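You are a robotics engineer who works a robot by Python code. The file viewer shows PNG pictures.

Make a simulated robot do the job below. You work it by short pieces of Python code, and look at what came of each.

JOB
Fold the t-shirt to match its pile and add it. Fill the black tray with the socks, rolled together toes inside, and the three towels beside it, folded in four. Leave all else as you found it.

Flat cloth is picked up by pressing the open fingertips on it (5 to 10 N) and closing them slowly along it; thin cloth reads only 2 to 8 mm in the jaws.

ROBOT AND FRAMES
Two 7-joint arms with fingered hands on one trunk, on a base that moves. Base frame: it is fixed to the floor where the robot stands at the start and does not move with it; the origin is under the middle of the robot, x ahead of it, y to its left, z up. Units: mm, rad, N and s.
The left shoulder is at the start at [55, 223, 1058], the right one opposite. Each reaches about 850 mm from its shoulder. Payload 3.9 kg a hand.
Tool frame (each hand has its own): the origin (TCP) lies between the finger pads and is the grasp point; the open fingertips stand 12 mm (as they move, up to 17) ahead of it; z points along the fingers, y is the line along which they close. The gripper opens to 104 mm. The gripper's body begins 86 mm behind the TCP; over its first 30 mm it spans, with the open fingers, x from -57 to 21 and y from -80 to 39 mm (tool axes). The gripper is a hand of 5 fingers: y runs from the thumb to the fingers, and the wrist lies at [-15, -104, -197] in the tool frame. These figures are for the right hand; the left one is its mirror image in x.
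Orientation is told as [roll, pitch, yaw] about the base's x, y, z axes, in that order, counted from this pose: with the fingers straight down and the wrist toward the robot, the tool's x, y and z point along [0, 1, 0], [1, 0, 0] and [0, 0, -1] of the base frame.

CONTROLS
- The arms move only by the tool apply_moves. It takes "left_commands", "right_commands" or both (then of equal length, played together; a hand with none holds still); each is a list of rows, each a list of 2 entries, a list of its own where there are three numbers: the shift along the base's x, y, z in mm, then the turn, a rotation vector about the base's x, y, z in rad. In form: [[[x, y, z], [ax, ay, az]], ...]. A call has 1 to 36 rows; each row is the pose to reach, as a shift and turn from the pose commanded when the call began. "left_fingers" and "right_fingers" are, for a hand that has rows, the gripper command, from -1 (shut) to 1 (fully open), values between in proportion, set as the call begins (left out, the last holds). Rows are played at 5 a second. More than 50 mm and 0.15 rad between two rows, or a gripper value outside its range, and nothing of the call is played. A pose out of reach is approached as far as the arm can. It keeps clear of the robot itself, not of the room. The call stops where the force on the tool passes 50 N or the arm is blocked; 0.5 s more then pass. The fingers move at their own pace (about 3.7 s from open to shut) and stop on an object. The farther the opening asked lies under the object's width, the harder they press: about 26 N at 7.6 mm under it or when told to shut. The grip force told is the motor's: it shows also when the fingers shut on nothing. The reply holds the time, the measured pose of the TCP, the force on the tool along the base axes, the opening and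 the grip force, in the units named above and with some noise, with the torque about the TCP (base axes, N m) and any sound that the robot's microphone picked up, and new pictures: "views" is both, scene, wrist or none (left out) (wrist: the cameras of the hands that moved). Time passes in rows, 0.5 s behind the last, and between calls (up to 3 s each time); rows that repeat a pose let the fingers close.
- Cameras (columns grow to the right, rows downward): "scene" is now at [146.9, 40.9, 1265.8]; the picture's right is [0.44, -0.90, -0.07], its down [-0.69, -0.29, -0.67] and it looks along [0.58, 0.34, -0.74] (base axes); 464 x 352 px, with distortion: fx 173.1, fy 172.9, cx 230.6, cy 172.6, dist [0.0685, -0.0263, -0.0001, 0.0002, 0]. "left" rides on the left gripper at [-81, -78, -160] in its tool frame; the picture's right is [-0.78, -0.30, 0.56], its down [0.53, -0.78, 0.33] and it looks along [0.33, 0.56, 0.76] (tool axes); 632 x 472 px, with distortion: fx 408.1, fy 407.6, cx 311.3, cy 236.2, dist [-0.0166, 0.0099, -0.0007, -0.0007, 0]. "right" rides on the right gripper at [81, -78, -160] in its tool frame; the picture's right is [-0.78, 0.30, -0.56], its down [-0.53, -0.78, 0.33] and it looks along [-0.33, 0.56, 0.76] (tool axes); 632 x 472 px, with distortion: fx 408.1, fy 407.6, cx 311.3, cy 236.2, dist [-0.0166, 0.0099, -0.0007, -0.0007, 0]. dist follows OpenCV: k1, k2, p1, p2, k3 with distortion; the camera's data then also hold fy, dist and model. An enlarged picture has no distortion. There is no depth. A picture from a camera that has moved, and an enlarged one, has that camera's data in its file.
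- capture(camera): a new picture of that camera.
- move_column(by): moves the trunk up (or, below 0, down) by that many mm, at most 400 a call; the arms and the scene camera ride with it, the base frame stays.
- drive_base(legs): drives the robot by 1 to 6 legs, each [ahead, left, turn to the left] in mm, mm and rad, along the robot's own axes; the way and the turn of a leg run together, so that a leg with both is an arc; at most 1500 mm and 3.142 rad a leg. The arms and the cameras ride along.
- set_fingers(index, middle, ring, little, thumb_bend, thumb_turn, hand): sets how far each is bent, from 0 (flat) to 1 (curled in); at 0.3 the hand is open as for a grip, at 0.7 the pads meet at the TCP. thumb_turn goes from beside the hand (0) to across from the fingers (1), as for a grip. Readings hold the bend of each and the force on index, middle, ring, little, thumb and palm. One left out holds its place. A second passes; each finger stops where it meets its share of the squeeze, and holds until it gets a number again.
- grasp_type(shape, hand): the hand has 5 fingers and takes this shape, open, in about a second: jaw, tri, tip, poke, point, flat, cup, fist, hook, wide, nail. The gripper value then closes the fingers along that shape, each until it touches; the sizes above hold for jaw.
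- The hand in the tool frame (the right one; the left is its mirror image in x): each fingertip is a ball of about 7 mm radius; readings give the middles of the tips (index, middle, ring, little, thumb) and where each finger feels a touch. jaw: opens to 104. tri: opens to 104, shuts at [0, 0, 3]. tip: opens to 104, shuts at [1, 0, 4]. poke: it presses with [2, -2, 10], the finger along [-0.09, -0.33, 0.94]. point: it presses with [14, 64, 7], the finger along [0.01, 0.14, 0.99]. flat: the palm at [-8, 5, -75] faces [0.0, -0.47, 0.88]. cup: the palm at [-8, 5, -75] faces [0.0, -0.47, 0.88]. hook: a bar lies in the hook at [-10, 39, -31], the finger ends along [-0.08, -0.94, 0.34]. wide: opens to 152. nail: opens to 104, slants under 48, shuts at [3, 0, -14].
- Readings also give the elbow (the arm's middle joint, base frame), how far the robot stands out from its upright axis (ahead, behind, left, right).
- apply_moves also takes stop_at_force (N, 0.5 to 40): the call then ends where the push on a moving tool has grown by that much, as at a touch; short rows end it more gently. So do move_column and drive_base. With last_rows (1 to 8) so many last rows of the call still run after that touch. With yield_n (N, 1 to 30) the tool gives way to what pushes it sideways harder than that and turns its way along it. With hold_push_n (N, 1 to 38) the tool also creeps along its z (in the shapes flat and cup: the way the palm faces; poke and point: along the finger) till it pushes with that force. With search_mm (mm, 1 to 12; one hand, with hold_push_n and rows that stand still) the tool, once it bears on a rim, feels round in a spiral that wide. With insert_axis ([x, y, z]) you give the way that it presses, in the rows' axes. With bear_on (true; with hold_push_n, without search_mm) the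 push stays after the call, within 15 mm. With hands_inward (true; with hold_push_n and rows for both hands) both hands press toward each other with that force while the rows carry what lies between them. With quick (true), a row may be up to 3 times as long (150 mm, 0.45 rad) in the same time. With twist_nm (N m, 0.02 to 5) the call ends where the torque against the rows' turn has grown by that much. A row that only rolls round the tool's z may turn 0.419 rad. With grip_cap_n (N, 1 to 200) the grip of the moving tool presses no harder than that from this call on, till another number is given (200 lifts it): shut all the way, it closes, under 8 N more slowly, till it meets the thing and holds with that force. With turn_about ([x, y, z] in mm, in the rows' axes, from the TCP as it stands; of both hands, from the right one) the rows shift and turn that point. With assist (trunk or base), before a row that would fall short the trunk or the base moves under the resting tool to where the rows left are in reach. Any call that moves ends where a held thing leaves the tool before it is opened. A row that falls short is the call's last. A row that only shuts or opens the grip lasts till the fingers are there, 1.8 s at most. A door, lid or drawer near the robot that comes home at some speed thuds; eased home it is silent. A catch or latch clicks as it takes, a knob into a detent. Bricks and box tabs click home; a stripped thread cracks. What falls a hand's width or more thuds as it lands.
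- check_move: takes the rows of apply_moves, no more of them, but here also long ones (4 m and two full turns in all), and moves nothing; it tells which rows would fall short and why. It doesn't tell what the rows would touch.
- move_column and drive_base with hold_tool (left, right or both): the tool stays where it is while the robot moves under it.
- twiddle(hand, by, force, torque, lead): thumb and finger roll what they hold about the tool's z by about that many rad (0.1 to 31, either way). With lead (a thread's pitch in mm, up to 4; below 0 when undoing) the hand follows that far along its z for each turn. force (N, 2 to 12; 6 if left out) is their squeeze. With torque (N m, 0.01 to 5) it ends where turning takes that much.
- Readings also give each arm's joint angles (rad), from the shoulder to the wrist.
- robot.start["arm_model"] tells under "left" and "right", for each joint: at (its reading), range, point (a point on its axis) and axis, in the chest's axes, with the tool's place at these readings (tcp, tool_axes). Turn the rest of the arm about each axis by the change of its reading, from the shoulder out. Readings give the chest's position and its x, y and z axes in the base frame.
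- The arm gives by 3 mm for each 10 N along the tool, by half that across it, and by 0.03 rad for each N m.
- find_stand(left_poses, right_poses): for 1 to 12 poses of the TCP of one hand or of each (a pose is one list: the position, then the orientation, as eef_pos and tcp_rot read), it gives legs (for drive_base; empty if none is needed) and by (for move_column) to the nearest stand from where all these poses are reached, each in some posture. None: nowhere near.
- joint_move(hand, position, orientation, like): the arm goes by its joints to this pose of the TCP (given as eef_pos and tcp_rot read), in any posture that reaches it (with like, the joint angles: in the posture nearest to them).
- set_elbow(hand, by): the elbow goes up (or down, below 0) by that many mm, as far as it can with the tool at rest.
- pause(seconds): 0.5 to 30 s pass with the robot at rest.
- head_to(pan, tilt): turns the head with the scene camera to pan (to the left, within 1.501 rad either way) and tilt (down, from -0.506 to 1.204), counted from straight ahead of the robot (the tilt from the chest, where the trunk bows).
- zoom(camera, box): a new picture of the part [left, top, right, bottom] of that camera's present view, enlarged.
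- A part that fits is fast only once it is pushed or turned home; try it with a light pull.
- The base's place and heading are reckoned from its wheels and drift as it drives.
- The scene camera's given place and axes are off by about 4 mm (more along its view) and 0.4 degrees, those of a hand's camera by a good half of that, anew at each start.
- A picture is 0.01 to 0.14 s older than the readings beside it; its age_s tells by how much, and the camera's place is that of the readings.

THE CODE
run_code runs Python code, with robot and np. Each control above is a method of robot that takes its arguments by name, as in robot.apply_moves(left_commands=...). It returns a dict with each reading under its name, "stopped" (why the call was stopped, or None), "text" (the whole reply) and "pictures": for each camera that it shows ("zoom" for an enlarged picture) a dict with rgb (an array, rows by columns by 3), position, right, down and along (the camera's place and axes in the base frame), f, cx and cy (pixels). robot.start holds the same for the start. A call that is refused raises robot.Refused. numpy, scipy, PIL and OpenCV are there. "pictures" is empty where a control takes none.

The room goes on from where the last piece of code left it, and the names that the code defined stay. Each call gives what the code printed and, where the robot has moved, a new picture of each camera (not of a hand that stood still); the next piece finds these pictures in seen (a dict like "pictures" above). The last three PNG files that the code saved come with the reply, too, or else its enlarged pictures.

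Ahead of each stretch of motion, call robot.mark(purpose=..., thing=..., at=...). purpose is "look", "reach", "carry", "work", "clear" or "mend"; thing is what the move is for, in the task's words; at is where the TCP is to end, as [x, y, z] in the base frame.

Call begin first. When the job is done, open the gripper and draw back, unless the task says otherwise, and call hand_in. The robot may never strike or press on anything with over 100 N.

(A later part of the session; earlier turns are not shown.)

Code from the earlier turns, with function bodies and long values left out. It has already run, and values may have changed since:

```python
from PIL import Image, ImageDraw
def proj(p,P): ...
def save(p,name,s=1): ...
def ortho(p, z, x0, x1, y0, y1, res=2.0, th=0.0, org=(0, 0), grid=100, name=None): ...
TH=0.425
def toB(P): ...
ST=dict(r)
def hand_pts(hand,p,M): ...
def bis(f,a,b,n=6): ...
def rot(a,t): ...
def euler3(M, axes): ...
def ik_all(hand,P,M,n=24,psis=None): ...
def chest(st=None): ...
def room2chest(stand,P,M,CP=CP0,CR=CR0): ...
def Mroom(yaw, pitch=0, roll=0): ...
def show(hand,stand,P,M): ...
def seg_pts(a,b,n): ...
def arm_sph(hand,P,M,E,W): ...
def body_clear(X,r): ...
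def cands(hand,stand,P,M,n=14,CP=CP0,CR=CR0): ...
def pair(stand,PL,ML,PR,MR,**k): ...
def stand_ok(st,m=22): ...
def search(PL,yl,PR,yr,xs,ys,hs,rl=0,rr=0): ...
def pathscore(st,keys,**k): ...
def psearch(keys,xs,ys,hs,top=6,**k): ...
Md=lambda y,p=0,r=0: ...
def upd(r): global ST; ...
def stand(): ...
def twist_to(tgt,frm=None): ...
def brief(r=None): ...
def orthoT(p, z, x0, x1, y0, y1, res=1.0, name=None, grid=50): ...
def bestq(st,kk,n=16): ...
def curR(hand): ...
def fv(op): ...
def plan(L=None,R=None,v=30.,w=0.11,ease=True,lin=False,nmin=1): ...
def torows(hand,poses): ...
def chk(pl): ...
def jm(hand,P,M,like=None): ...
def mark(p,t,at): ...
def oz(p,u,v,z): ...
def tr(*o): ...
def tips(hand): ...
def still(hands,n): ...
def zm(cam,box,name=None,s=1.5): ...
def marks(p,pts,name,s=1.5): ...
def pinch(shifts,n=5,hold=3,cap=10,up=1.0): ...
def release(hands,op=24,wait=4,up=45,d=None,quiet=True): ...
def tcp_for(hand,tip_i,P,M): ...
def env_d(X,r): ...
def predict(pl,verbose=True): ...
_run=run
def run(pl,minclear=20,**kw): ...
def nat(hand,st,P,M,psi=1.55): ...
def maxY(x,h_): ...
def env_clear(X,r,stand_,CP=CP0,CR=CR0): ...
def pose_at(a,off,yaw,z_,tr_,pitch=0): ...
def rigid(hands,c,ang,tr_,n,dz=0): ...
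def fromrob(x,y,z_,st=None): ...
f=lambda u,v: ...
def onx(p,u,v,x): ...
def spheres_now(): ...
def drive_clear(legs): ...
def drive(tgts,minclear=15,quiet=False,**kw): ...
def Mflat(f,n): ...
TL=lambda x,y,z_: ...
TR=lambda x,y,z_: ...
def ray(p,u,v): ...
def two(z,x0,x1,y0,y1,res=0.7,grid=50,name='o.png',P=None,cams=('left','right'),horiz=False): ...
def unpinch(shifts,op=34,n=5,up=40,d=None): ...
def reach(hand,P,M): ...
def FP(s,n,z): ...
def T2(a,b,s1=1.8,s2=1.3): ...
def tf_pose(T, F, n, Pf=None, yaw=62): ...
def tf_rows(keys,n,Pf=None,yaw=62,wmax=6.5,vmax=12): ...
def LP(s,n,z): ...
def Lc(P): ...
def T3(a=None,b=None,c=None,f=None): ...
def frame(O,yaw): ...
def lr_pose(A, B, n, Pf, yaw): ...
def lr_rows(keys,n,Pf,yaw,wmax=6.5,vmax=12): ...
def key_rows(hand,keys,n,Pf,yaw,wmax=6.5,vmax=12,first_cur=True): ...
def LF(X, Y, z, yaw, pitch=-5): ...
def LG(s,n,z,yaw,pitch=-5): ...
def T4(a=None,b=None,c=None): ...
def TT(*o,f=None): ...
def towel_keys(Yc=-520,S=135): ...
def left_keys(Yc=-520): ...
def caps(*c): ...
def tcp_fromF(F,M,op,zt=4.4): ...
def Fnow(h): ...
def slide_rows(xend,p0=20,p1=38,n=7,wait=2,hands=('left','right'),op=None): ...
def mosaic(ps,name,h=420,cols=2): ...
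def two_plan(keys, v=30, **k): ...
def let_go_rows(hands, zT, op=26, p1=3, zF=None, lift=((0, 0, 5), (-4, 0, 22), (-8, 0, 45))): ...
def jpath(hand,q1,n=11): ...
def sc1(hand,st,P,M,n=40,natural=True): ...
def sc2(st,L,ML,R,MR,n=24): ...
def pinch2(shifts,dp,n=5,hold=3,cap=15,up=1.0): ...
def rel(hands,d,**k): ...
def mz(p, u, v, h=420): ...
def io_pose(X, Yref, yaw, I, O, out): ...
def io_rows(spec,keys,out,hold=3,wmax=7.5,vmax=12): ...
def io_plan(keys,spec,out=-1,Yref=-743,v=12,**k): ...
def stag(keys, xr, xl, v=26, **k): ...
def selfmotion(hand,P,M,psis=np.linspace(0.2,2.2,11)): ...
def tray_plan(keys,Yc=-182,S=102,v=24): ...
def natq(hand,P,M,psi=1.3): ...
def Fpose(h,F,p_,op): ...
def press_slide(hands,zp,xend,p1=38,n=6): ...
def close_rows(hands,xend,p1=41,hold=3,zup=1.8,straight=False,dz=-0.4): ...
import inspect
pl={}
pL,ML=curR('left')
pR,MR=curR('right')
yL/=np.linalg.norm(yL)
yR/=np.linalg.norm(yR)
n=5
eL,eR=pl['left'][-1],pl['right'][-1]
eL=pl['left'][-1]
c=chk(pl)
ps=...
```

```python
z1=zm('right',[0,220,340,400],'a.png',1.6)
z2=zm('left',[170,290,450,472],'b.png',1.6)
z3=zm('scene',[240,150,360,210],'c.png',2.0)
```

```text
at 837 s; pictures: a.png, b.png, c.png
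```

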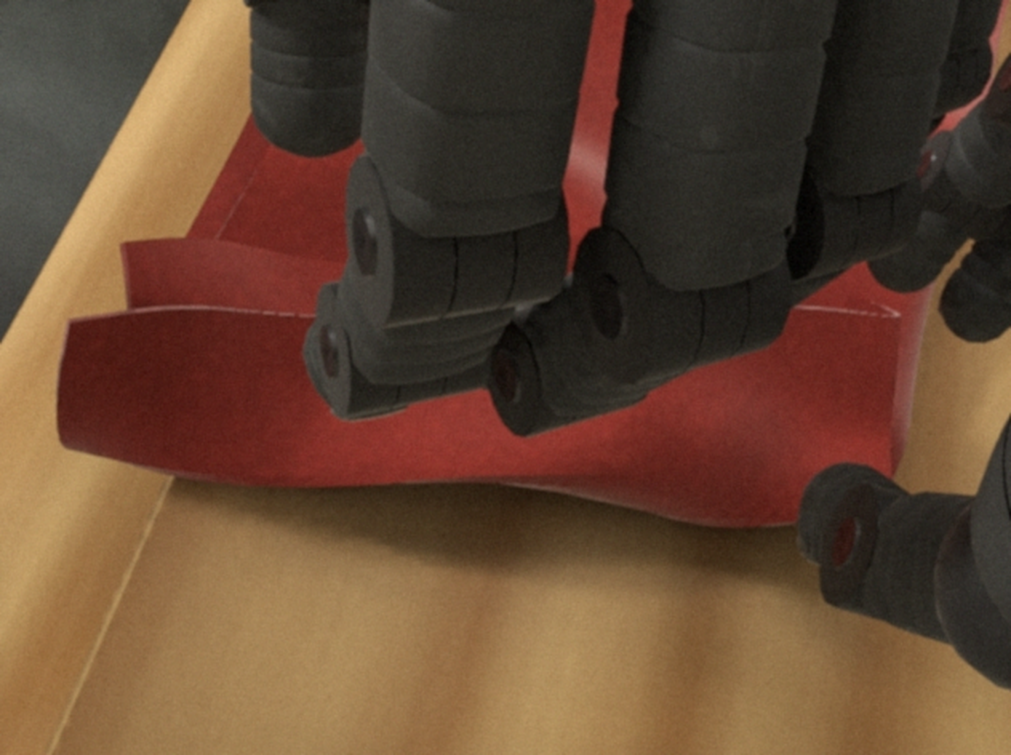

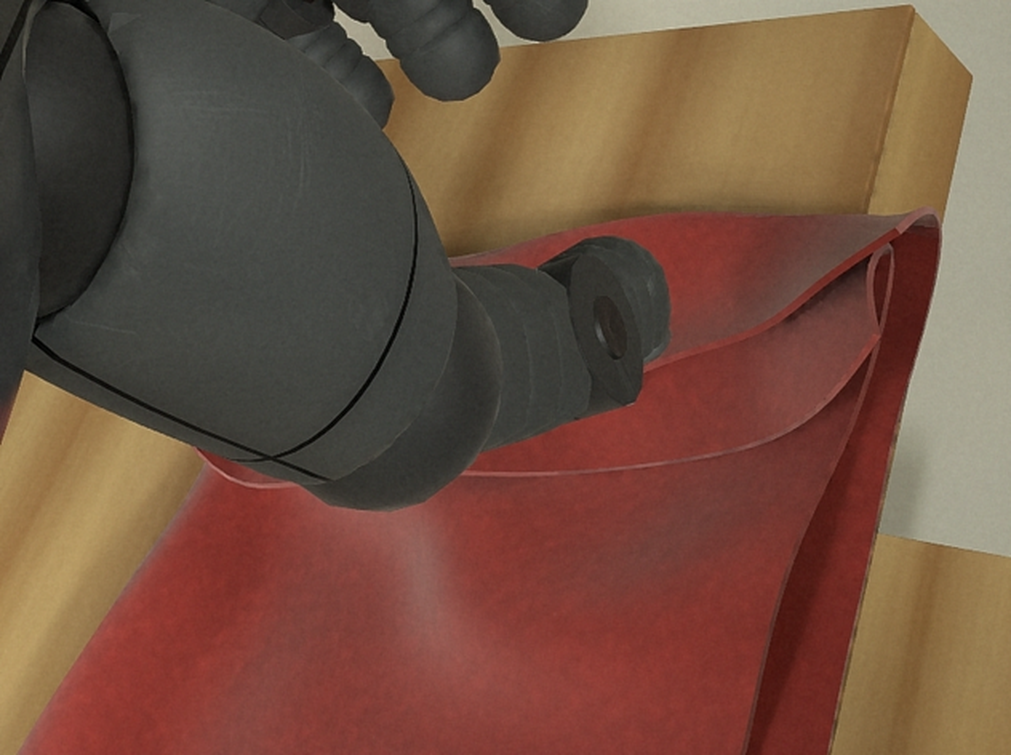

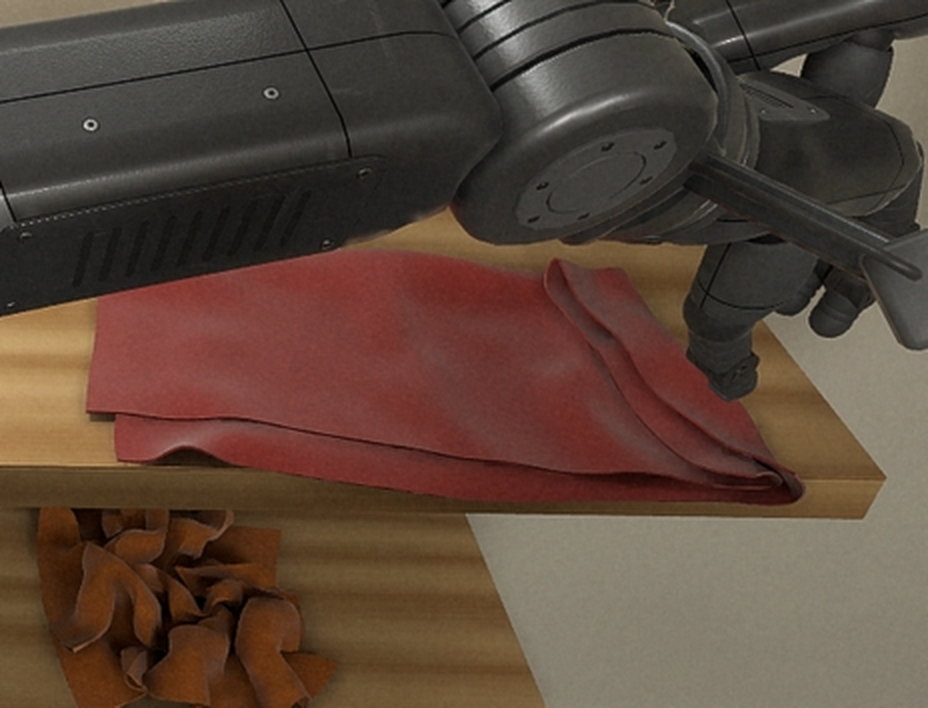

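```python
pl=plan(L=[((775,-600,1215),Md(-68,15)),((808,-452,1190),Md(-85,2))],R=[((850,-670,1205),Md(80,6)),((880,-600,1205),Md(85,3))],v=34)
print(chk(pl));predict(pl)
mark('reach','red towel',(808,-452,1190))
run(pl,lf=29,rf=29)
ps=caps('scene','left','right')
```

```text
['every row is in reach']
pred left {} elbow end [ 606. -131. 1310.] q [ 1.65  0.15 -1.33  1.    1.9  -1.26 -0.64]
pred right {} elbow end [ 588. -705. 1335.] q [ 1.75  0.37 -1.5   0.4   2.2  -1.65 -1.35]
["left joints allow a turn about the tool's z of: [0.524, -2.618]", "right joints allow a turn about the tool's z of: [3.142, 0.0]", 'stops so far: 2, the hardest at 82 N']
L [ 807.4 -453.2 1189.3] ypr [-85.   2.  -0.] F [ 0.2 -0.1  0.2] open 27.4 grip 0.0 ff [0.0, 0.0, 0.0, 0.0, 0.1, 0.0] q [ 1.67  0.14 -1.37  1.01  1.93 -1.24 -0.63] elb [ 603. -128. 1316.]
R [ 881.1 -600.2 1204.7] ypr [85.  3.  0.] F [ 0.  -0.2  0.2] open 31.1 grip 0.0 ff [0.0, 0.0, 0.0, 0.1, 0.0, 0.0] q [ 1.75  0.36 -1.47  0.38  2.18 -1.67 -1.35] elb [ 586. -699. 1337.]
stand 266 -377 0.2 chest z 1278.5 t 839.4
at 839 s; pictures: scene, right, left
```

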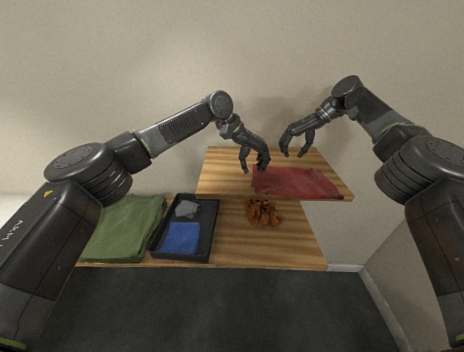

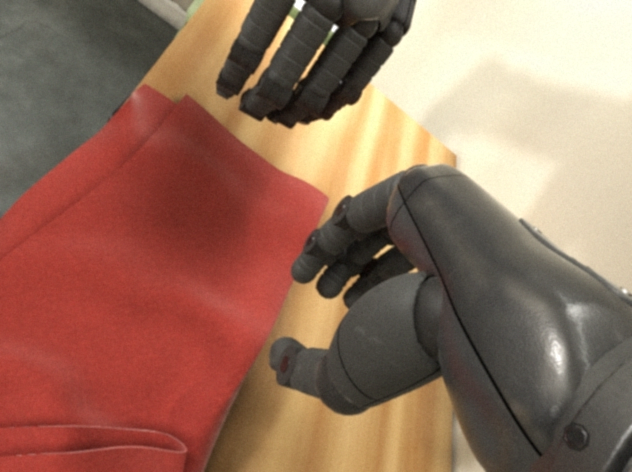

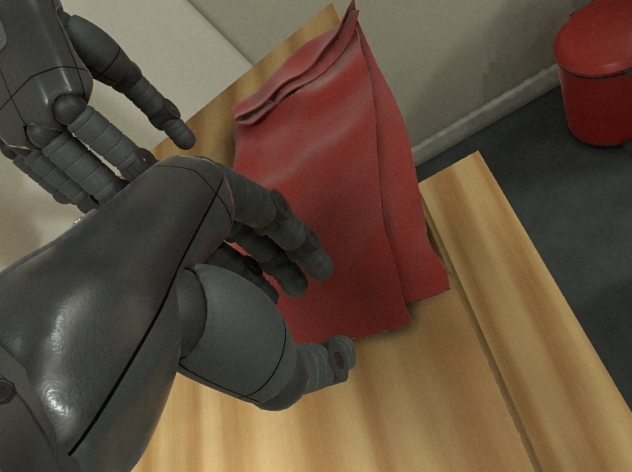

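```python
S_,L_,R_=ps
print('top corner',tr((L_,410,323),(R_,187,95)))
print('low corner',tr((L_,449,288),(R_,143,84)))
print('crease corner',oz(R_,328,198,1135))
a=ortho(L_,1134,700,960,-760,-380,res=0.6,th=TH,grid=20);b=ortho(R_,1134,700,960,-760,-380,res=0.6,th=TH,grid=20)
Image.fromarray(np.vstack([a,b])).save('a.png')
```

```text
top corner (array([ 786.7, -448.9, 1131.6]), [0.9, 0.9])
low corner (array([ 759.7, -459.5, 1128.2]), [0.4, 0.4])
crease corner [ 917.8 -463.2 1135. ]
at 839 s; pictures: a.png
```

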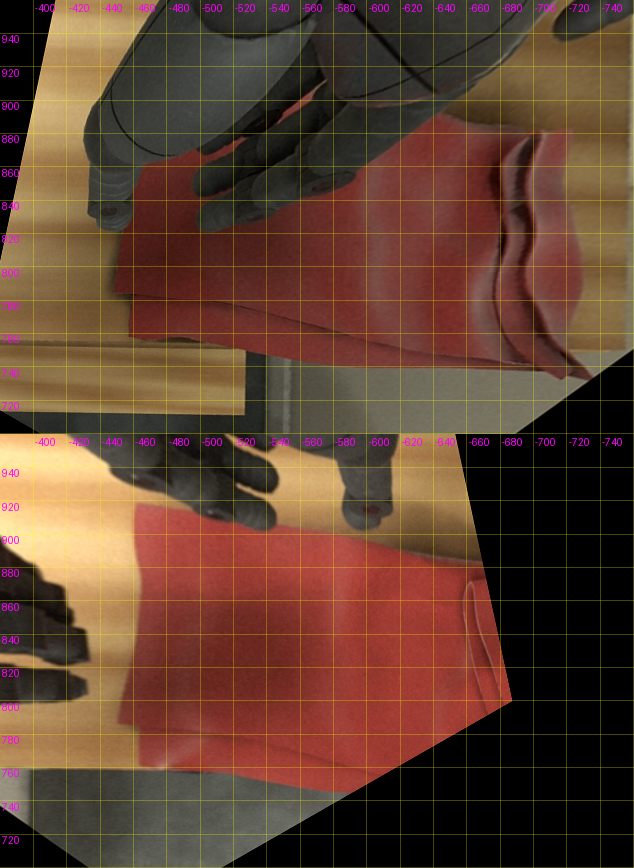

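```python
mark('reach','red towel',(800,-482,1145))
pl=plan(L=[((801,-478,1165),Md(-88,2)),((800,-482,1147),Md(-88,2))],v=22)
run(pl,quiet=True)
r=run(still(['left'],5),hold_push_n=4.5,force=True)
print(tips('left'))
```

```text
["left joints allow a turn about the tool's z of: [0.524, -2.443]", 'stops so far: 2, the hardest at 82 N']
L [ 800.6 -482.1 1143.9] ypr [-88.   2.  -0.] F [-0.1  0.3  4.8] open 28.5 grip 0.0 ff [0.1, 0.1, 0.0, 0.0, 0.0, 0.1] q [ 1.59  0.08 -1.38  0.97  1.89 -1.2  -0.68] elb [ 606. -150. 1290.]
R [ 880.9 -600.5 1204.5] ypr [85.  3.  0.] F [-0.3  0.  -0.1] open 31.1 grip 0.0 ff [0.0, 0.1, 0.0, 0.0, 0.1, 0.0] q [ 1.75  0.36 -1.47  0.37  2.18 -1.67 -1.36] elb [ 587. -697. 1336.]
stand 266 -377 0.2 chest z 1278.5 t 841.9
[[ 795.3 -503.3 1140.5]
 [ 812.3 -502.9 1140.3]
 [ 829.8 -502.3 1144.6]
 [ 843.  -503.4 1156.9]
 [ 799.3 -460.  1139.9]]
at 842 s; pictures: scene, left
```

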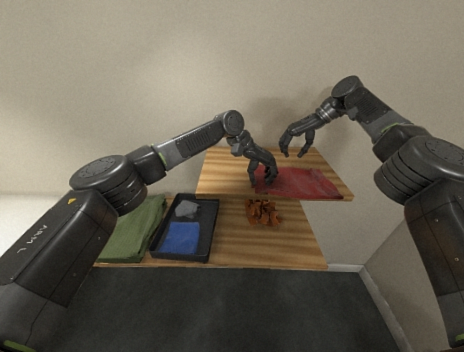

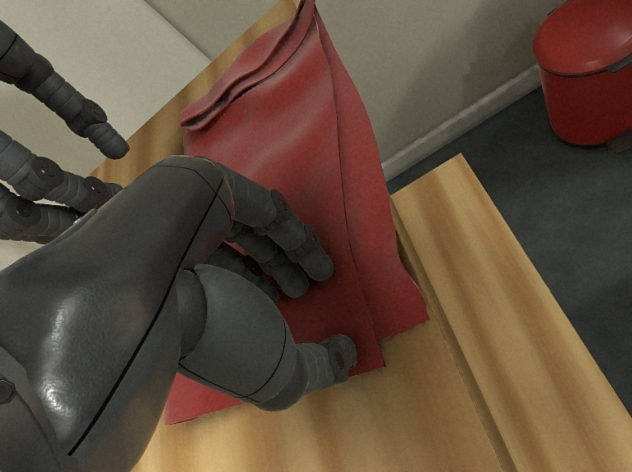

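```python
mark('work','red towel',(795,-482,1170))
r=pinch2({'left':0},{'left':0.5},n=5,hold=3,cap=13)
ps=caps('scene','left','right');mosaic(ps[1:],'b.png')
```

```text
["left joints allow a turn about the tool's z of: [0.524, -2.443]", 'stops so far: 2, the hardest at 82 N']
L [ 800.4 -481.7 1143.8] ypr [-88.   2.   0.] F [0.4 0.1 1.9] open 0.0 grip 12.7 ff [0.0, 0.0, 0.0, 0.1, 0.0, 0.0] q [ 1.59  0.09 -1.37  1.    1.88 -1.19 -0.68] elb [ 606. -146. 1288.]
R [ 881.1 -600.6 1204.8] ypr [85.  3.  0.] F [-0.   0.1  0. ] open 31.1 grip 0.1 ff [0.0, 0.0, 0.0, 0.0, 0.0, 0.0] q [ 1.75  0.36 -1.47  0.37  2.18 -1.67 -1.35] elb [ 586. -698. 1337.]
stand 266 -377 0.2 chest z 1278.5 t 844.0
at 844 s; pictures: scene, left, b.png
```

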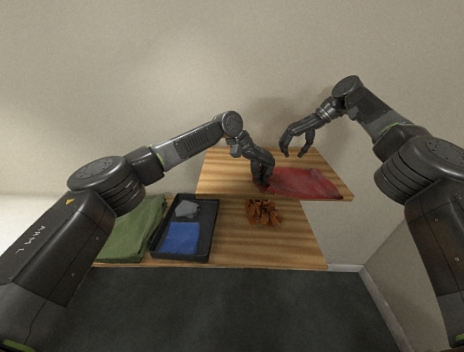

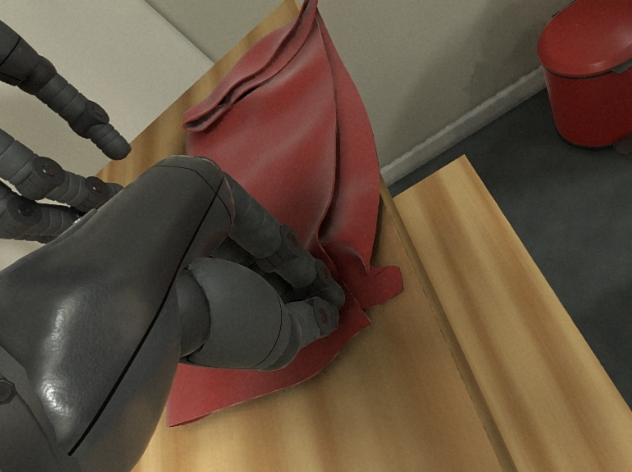

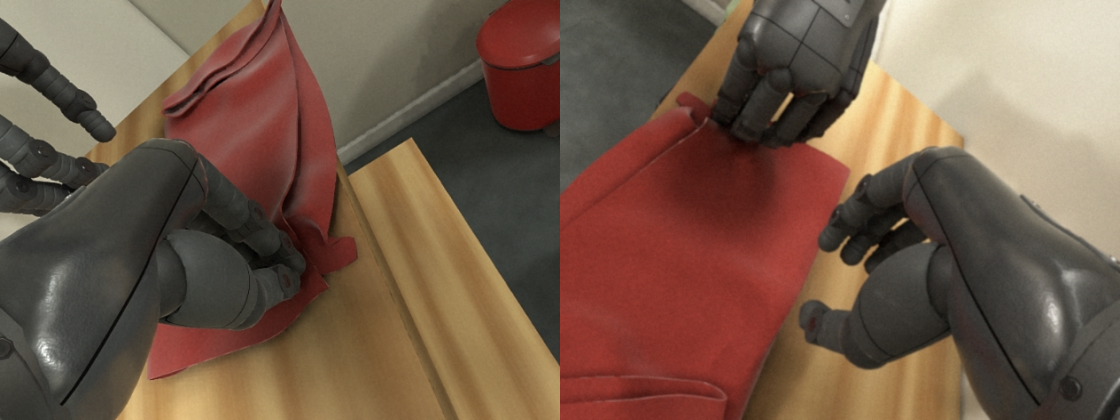

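```python
p,M=curR('left')
run(plan(L=[(p+[0,0,28],M)],v=12),force=True)
ps=caps('scene','left','right');zm('left',[250,170,450,380],'a.png',1.5);zm('scene',[235,140,335,215],'b.png',2)
```

```text
["left joints allow a turn about the tool's z of: [0.349, -2.443]", 'stops so far: 2, the hardest at 82 N']
L [ 800.5 -482.3 1171.1] ypr [-88.   2.   0.] F [ 0.6 -0.1  0.1] open 0.0 grip 2.9 ff [0.1, 0.0, 0.0, 0.0, 0.1, 0.1] q [ 1.63  0.08 -1.35  0.97  1.9  -1.23 -0.67] elb [ 605. -150. 1302.]
R [ 881.4 -600.7 1204.8] ypr [85.  3.  0.] F [-0.2 -0.1  0. ] open 31.1 grip 0.1 ff [0.0, 0.1, 0.1, 0.1, 0.0, 0.1] q [ 1.75  0.36 -1.47  0.37  2.18 -1.67 -1.35] elb [ 586. -698. 1337.]
stand 266 -377 0.2 chest z 1278.5 t 845.6
at 846 s; pictures: scene, left, a.png, b.png
```

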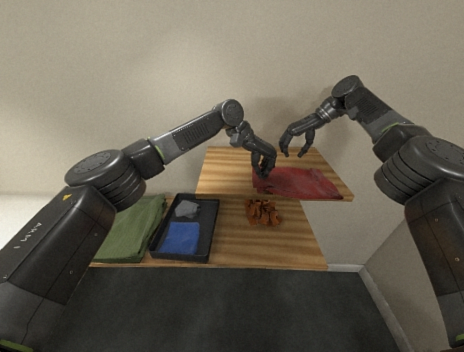

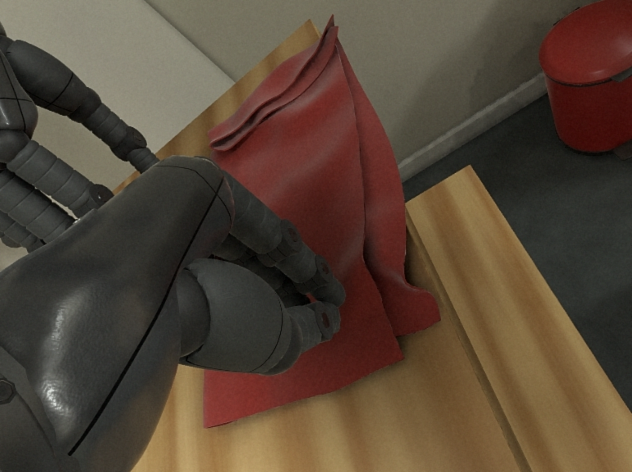

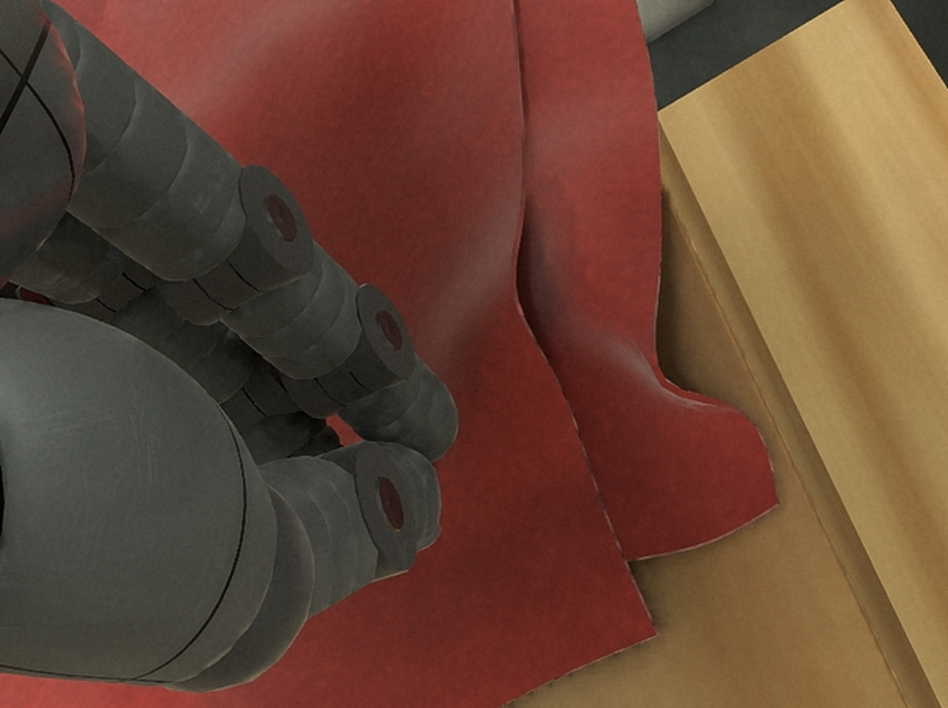

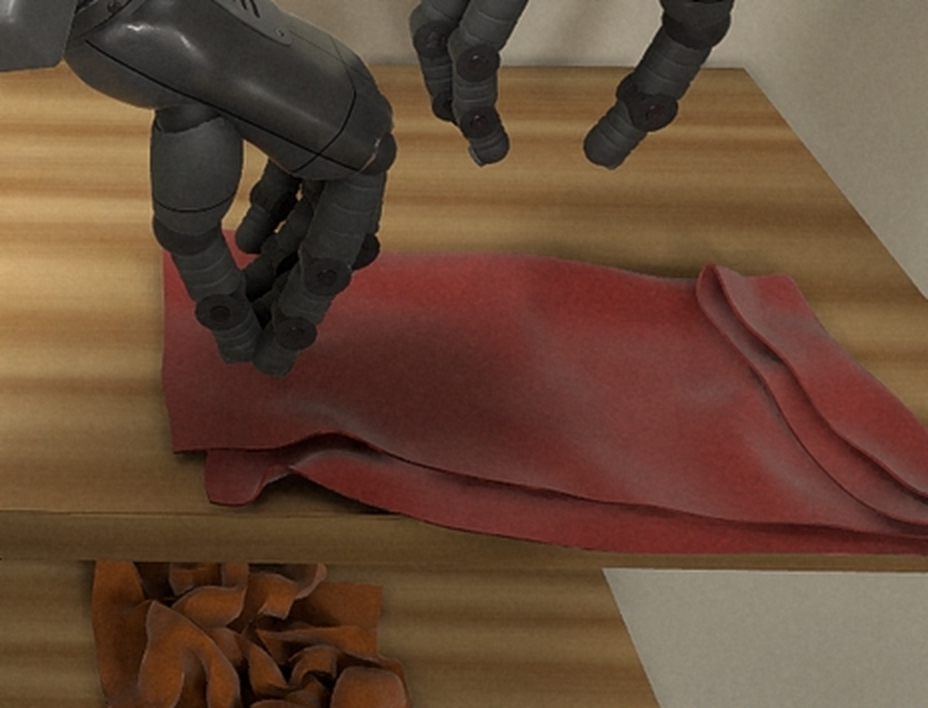

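```python
print('top corner',oz(ps[1],402,360,1133),'low',oz(ps[1],441,319,1132))
mark('mend','red towel',(803,-487,1144))
pl=plan(L=[((802,-485,1166),Md(-88,1)),((803,-486,1156),Md(-88,1)),((803,-486,1147),Md(-88,1))],v=4.5,ease=False)
print(len(pl['left']))
run(pl,lf=33,quiet=True,force=True)
r=run(still(['left'],5),hold_push_n=6,force=True)
print(tips('left'));print([ (k,ST[k]) for k in ST if 'left' in k and ('touch' in k or 'finger' in k)])
```

```text
top corner [ 784.7 -455.4 1133. ] low [ 758.9 -465.6 1132. ]
6
["left joints allow a turn about the tool's z of: [0.349, -2.443]", 'stops so far: 2, the hardest at 82 N']
L [ 803.3 -486.2 1142.8] ypr [-88.   1.   0.] F [0.1 0.3 5.5] open 34.4 grip 0.0 ff [0.1, 0.1, 0.0, 0.0, 0.0, 0.0] q [ 1.58  0.05 -1.36  0.94  1.87 -1.22 -0.7 ] elb [ 606. -159. 1288.]
R [ 880.9 -600.7 1204.6] ypr [85.  3.  0.] F [-0.1 -0.2 -0.2] open 31.1 grip 0.1 ff [0.0, 0.0, 0.0, 0.0, 0.1, 0.0] q [ 1.75  0.36 -1.47  0.37  2.18 -1.67 -1.36] elb [ 587. -697. 1337.]
stand 266 -377 0.2 chest z 1278.5 t 849.1
[[ 797.5 -510.2 1138.9]
 [ 814.4 -509.5 1138.6]
 [ 831.6 -509.9 1143.5]
 [ 847.4 -510.7 1154.9]
 [ 802.5 -462.1 1138.9]]
[('left_finger forces', [0.1, 0.1, 0.0, 0.0, 0.0, 0.0]), ('left_fingertips', [[-6.5, 23.8, 4.4], [10.4, 23.6, 4.7], [27.6, 24.6, -0.2], [43.3, 26.1, -11.6], [-0.1, -24.2, 3.4]]), ('left_touch', [None, [11.4, 35.5, 6.3], [27.7, 35.2, 0.9], None, None])]
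at 849 s; pictures: scene, left
```

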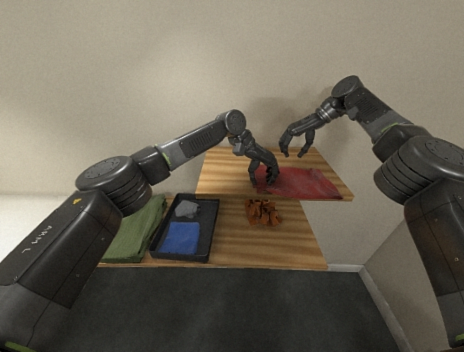

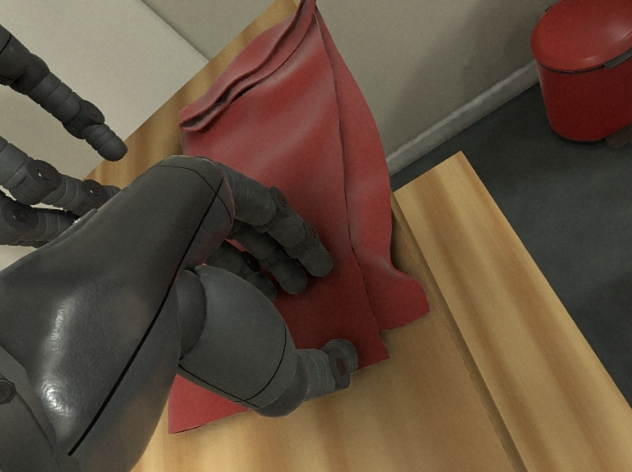

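```python
r=run(still(['left'],9),lf=0,hold_push_n=5,grip_cap_n=20,force=True)
print(tips('left'));print([ (k,ST[k]) for k in ST if 'left' in k and ('touch' in k or 'finger' in k)])
ps=caps('scene','left','right');zm('left',[250,170,450,380],'a.png',1.5);zm('scene',[235,140,335,215],'b.png',2)
```

```text
["left joints allow a turn about the tool's z of: [0.349, -2.443]", 'stops so far: 2, the hardest at 82 N']
L [ 802.7 -486.2 1145. ] ypr [-88.   1.  -0.] F [-0.4 -0.8  5.5] open 0.0 grip 20.1 ff [0.0, 0.0, 0.0, 0.1, 0.0, 0.1] q [ 1.59  0.05 -1.35  0.94  1.87 -1.23 -0.7 ] elb [ 606. -159. 1288.]
R [ 880.7 -600.7 1204.9] ypr [85.  3.  0.] F [ 0.1 -0.3 -0.3] open 31.1 grip 0.0 ff [0.1, 0.0, 0.0, 0.0, 0.0, 0.1] q [ 1.75  0.36 -1.47  0.37  2.18 -1.67 -1.35] elb [ 587. -697. 1337.]
stand 266 -377 0.2 chest z 1278.5 t 852.7
[[ 801.  -491.9 1141. ]
 [ 813.4 -488.7 1140.9]
 [ 829.8 -484.6 1144.8]
 [ 846.3 -486.4 1156.8]
 [ 804.5 -479.4 1141.6]]
[('left_finger forces', [0.0, 0.0, 0.0, 0.1, 0.0, 0.1]), ('left_fingertips', [[-1.9, 5.5, 4.1], [10.6, 2.7, 4.2], [27.1, -0.9, 0.2], [43.6, 1.7, -11.8], [2.0, -6.9, 3.2]]), ('left_touch', [None, [11.4, 35.5, 6.3], [27.7, 35.2, 0.9], None, None])]
at 853 s; pictures: scene, left, a.png, b.png
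```

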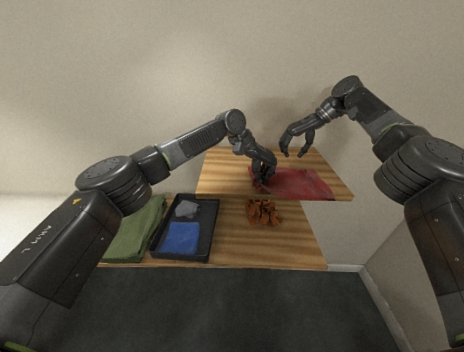

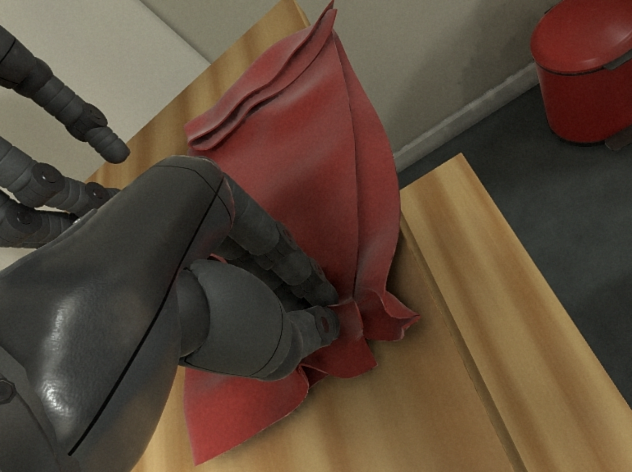

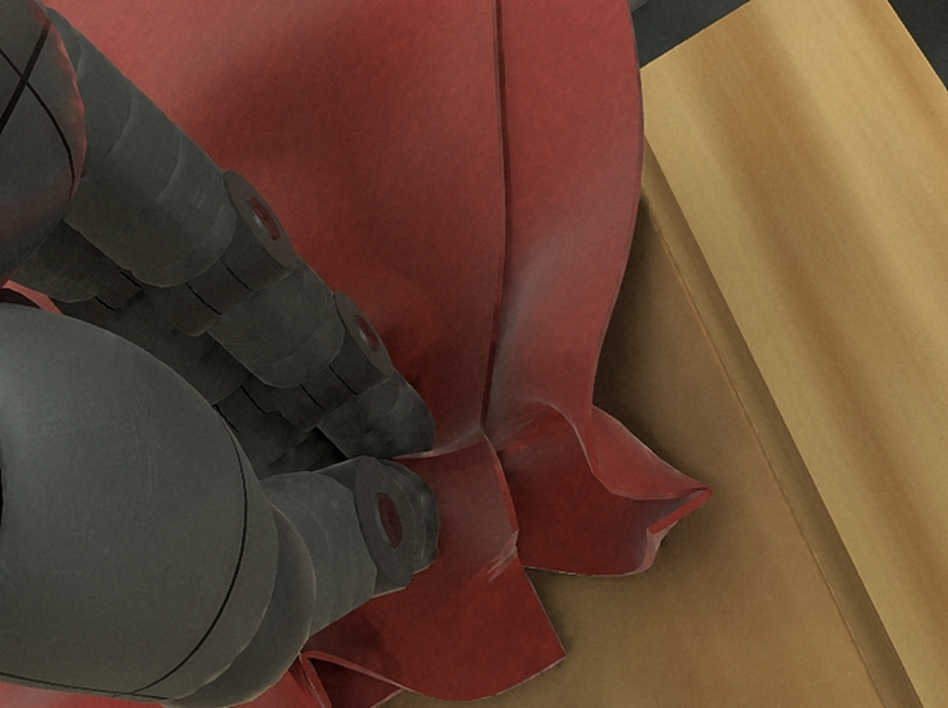

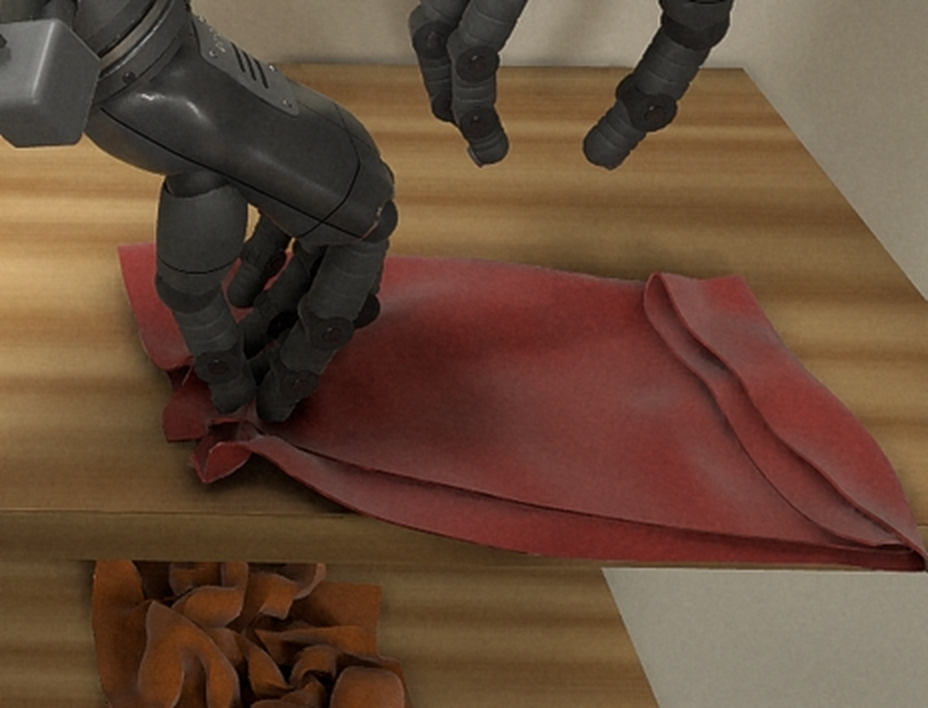

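```python
p,M=curR('left')
mark('work','red towel',p+[0,0,30])
run(plan(L=[(p+[0,0,30],M)],v=12),force=True)
ps=caps('scene','left','right');zm('left',[250,170,470,400],'a.png',1.5);zm('scene',[235,140,335,215],'b.png',2);zm('right',[90,30,370,240],'c.png',1.5)
```

```text
["left joints allow a turn about the tool's z of: [0.349, -2.443]", 'stops so far: 2, the hardest at 82 N']
L [ 803.2 -486.2 1172.6] ypr [-88.   1.  -0.] F [ 0.5  0.2 -0.2] open 0.0 grip 20.5 ff [0.1, 0.0, 0.0, 0.0, 0.0, 0.0] q [ 1.63  0.03 -1.32  0.91  1.88 -1.27 -0.69] elb [ 606. -163. 1303.]
R [ 881.5 -600.7 1204.8] ypr [85.  3.  0.] F [-0.1 -0.4 -0.1] open 31.1 grip 0.2 ff [0.1, 0.1, 0.1, 0.1, 0.0, 0.0] q [ 1.75  0.36 -1.47  0.37  2.18 -1.67 -1.35] elb [ 586. -698. 1337.]
stand 266 -377 0.2 chest z 1278.5 t 853.9
at 854 s; pictures: scene, left, a.png, b.png, c.png
```

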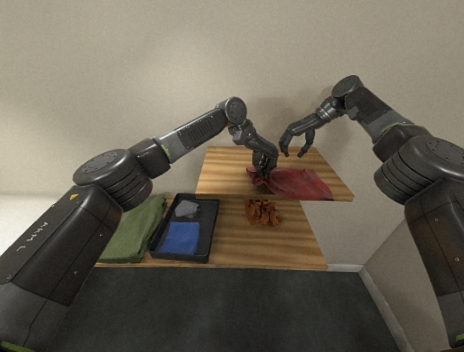

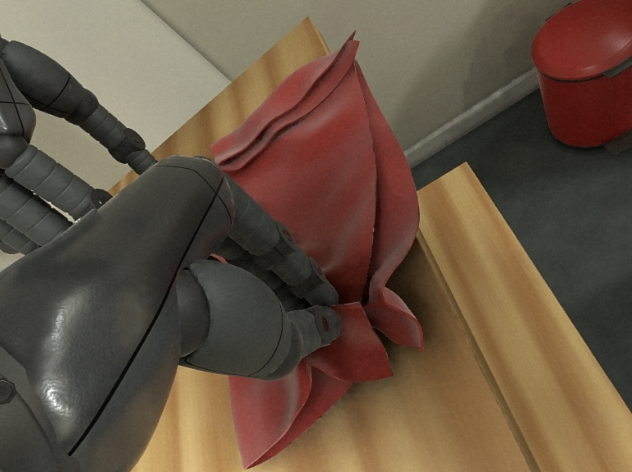

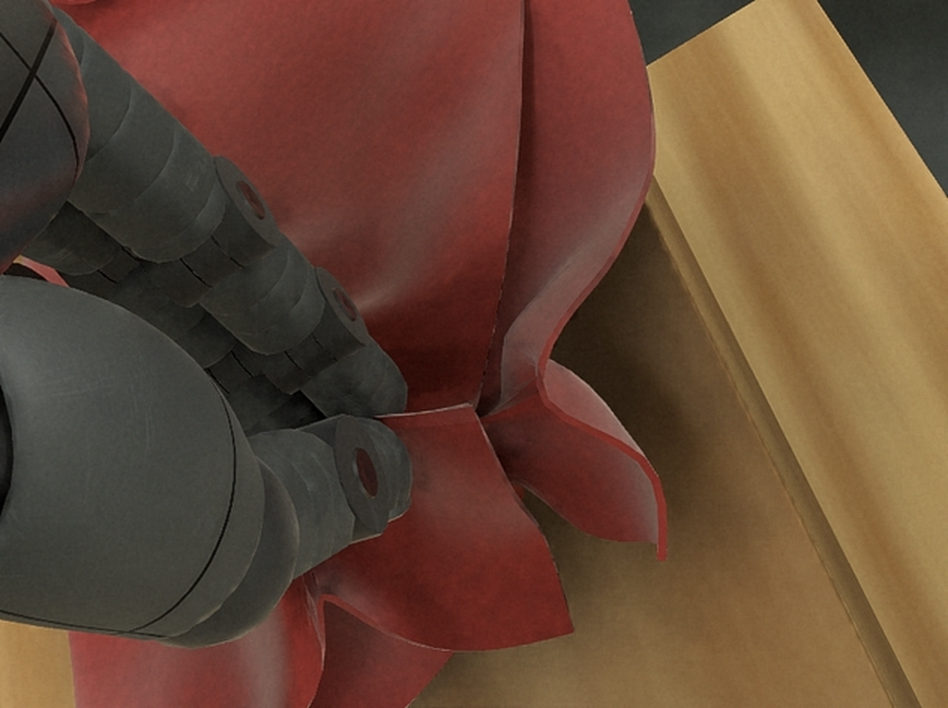

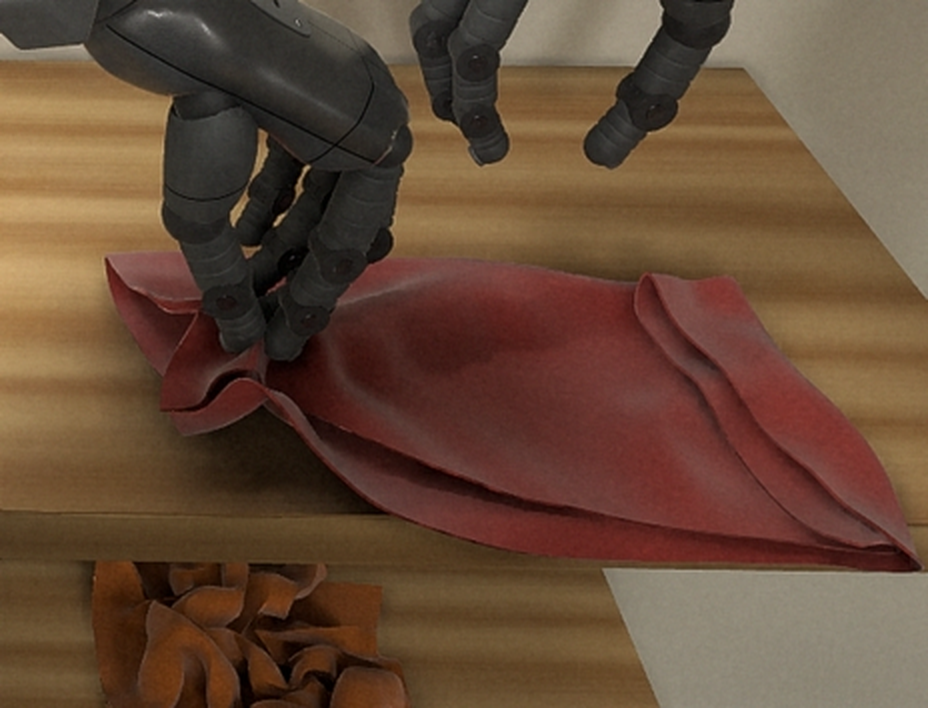

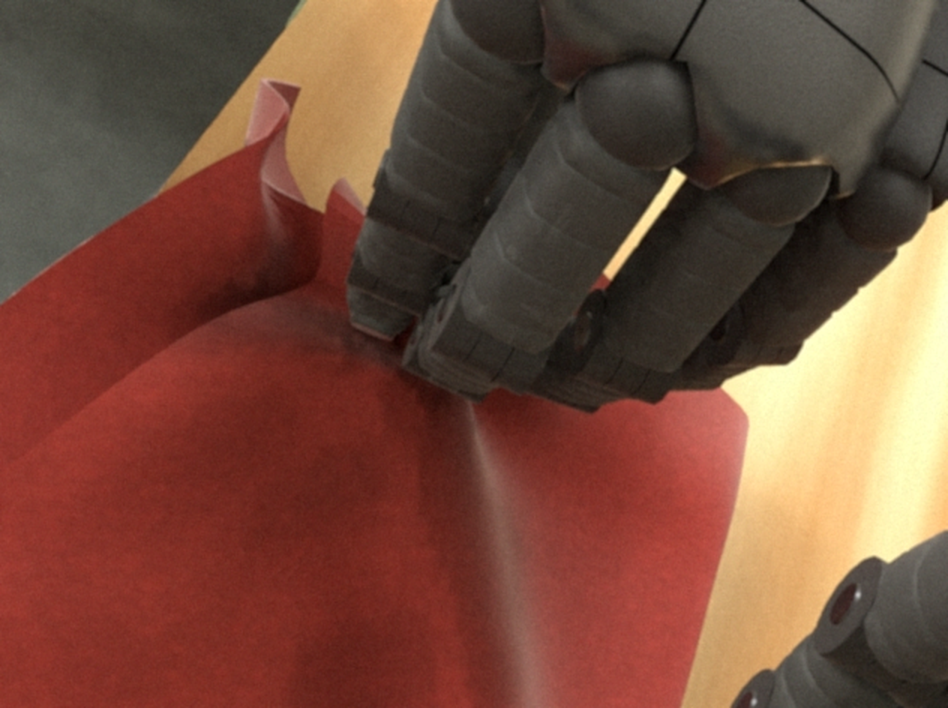

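```python
S_,L_,R_=ps
a=ortho(L_,1135,700,960,-760,-380,res=0.6,th=TH,grid=20);b=ortho(R_,1135,700,960,-760,-380,res=0.6,th=TH,grid=20)
Image.fromarray(np.vstack([a,b])).save('a.png')
```

```text
at 854 s; pictures: a.png
```

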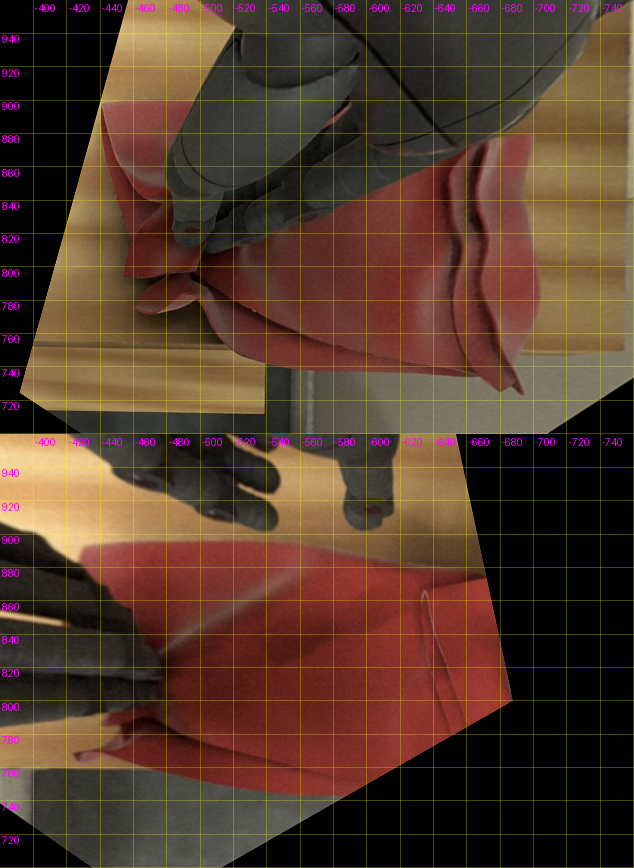

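```python
M=Md(0,22);op=40
Ph=tcp_fromF((753,-537,1156),M,op);print(Ph)
pl=plan(R=[((830,-625,1205),Md(58,10)),((752,-585,1185),Md(18,20)),(Ph,M)],v=30,w=0.14)
print(chk(pl));predict(pl)
pl2=dict(pl);pl2['left']=[curR('left')]*len(pl['right'])
print(len(pl['right']))
```

```text
[ 726.04 -537.   1149.85]
['every row is in reach']
pred right {} elbow end [ 498. -849. 1317.] q [ 1.77  0.9  -1.72  2.36  0.62 -1.42  1.58]
13
at 854 s; pictures: scene
```

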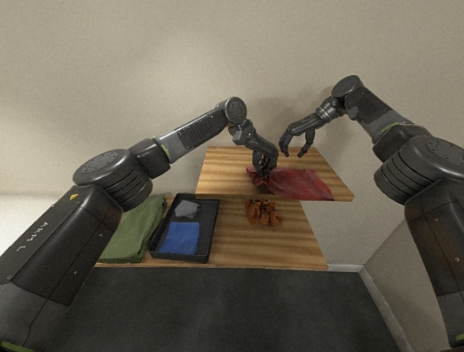

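```python
op=36
tt=np.array([[6.5,(op+14.6)/2,4.4],[-10.5,(op+14.6)/2,4.6],[-27.6,(op+14.6)/2+1,0],[0,-(op+14.6)/2,3.3]])
for rl in (8,-8):
    M=Md(28,20,rl);P=np.array([757,-532,1139.])-M@tt[1];print(rl,P.round(1),(P+tt@M.T).round(1).tolist())
```

```text
8 [ 729.6 -535.5 1136. ] [[748.3, -517.6, 1141.4], [757.0, -532.0, 1139.0], [765.4, -547.4, 1141.4], [709.4, -545.7, 1124.3]]
-8 [ 729.9 -533.9 1133.3] [[749.7, -516.8, 1137.0], [757.0, -532.0, 1139.0], [763.4, -547.1, 1145.9], [710.1, -545.0, 1121.5]]
at 854 s; pictures: none, as the robot has not moved
```

```python
Mp=Md(28,20,-7);Pp=np.array([757,-532,1139.])-Mp@tt[1]
pl=plan(R=[((830,-625,1205),Md(62,10)),((752,-580,1188),Md(38,18,-4)),(Pp+[-3,-2,18],Mp)],v=30,w=0.14)
print(chk(pl));predict(pl)
mark('mend','red towel',Pp)
run(pl,rf=op)
ps=caps('scene','left','right');zm('left',[280,130,500,400],'a.png',1.3)
```

```text
['every row is in reach']
pred right {} elbow end [ 454. -883. 1306.] q [ 1.75  1.07 -1.69  2.3   0.79 -0.97  1.01]
["right joints allow a turn about the tool's z of: [1.92, -3.84]", 'stops so far: 2, the hardest at 82 N']
L [ 802.8 -486.  1172.5] ypr [-88.   1.  -0.] F [-0.2  0.3  0.2] open 0.0 grip 19.6 ff [0.0, 0.1, 0.0, 0.1, 0.1, 0.0] q [ 1.63  0.03 -1.32  0.9   1.88 -1.28 -0.69] elb [ 605. -164. 1303.]
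R [ 725.1 -535.3 1151.9] ypr [28. 20. -7.] F [-0.   0.4  0.3] open 36.6 grip 0.2 ff [0.0, 0.1, 0.1, 0.0, 0.0, 0.0] q [ 1.8   1.07 -1.73  2.3   0.78 -0.95  1.03] elb [ 448. -880. 1315.]
stand 266 -377 0.2 chest z 1278.8 t 856.4
at 857 s; pictures: scene, right, a.png
```

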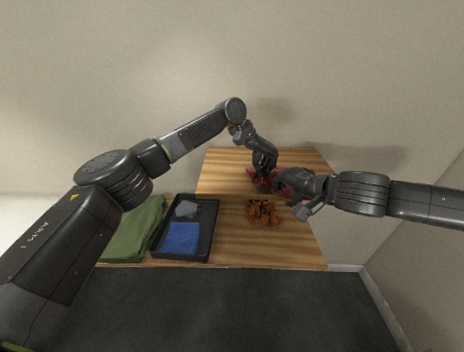

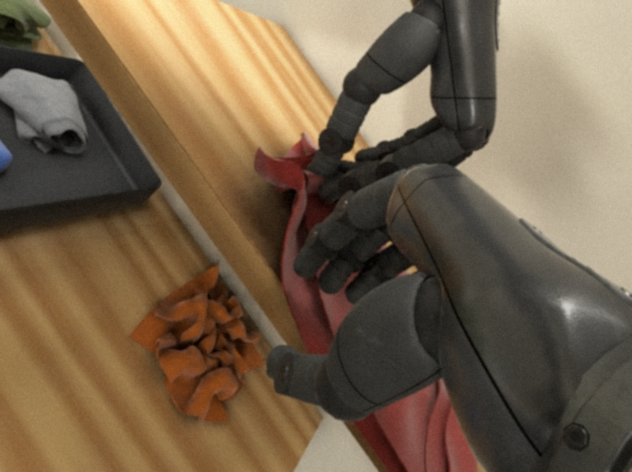

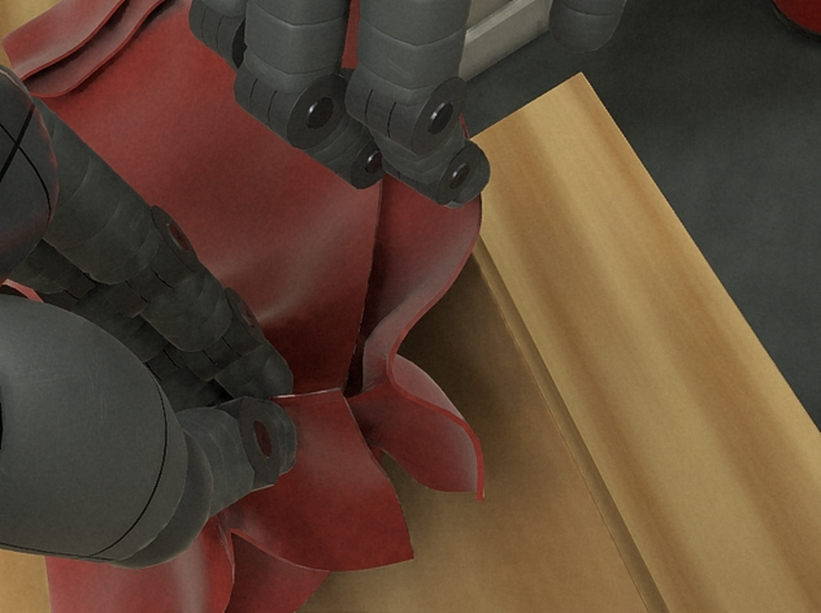

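```python
z=zm('left',[300,150,460,330])
im=Image.fromarray(z['rgb']).resize((z['rgb'].shape[1]*2,z['rgb'].shape[0]*2));d=ImageDraw.Draw(im)
T=tips('right');print(T)
for P,c in (((757,-532,1133),'yellow'),((757,-532,1139),'cyan'),((757,-520,1133),'lime'),((750,-517,1133),'white'),(T[1],'magenta'),(T[0],'magenta'),((756,-480,1131.5),'blue'),((756,-450,1131.5),'blue')):
    u=proj(z,toB(np.array(P,float))[None])[0]*2;d.ellipse([u[0]-4,u[1]-4,u[0]+4,u[1]+4],outline=c,width=2)
im.save('a.png')
```

```text
[[ 744.3 -518.6 1155.7]
 [ 751.7 -533.3 1158.3]
 [ 758.5 -547.7 1163.2]
 [ 761.  -561.6 1177.3]
 [ 704.8 -545.9 1140. ]]
at 857 s; pictures: a.png
```

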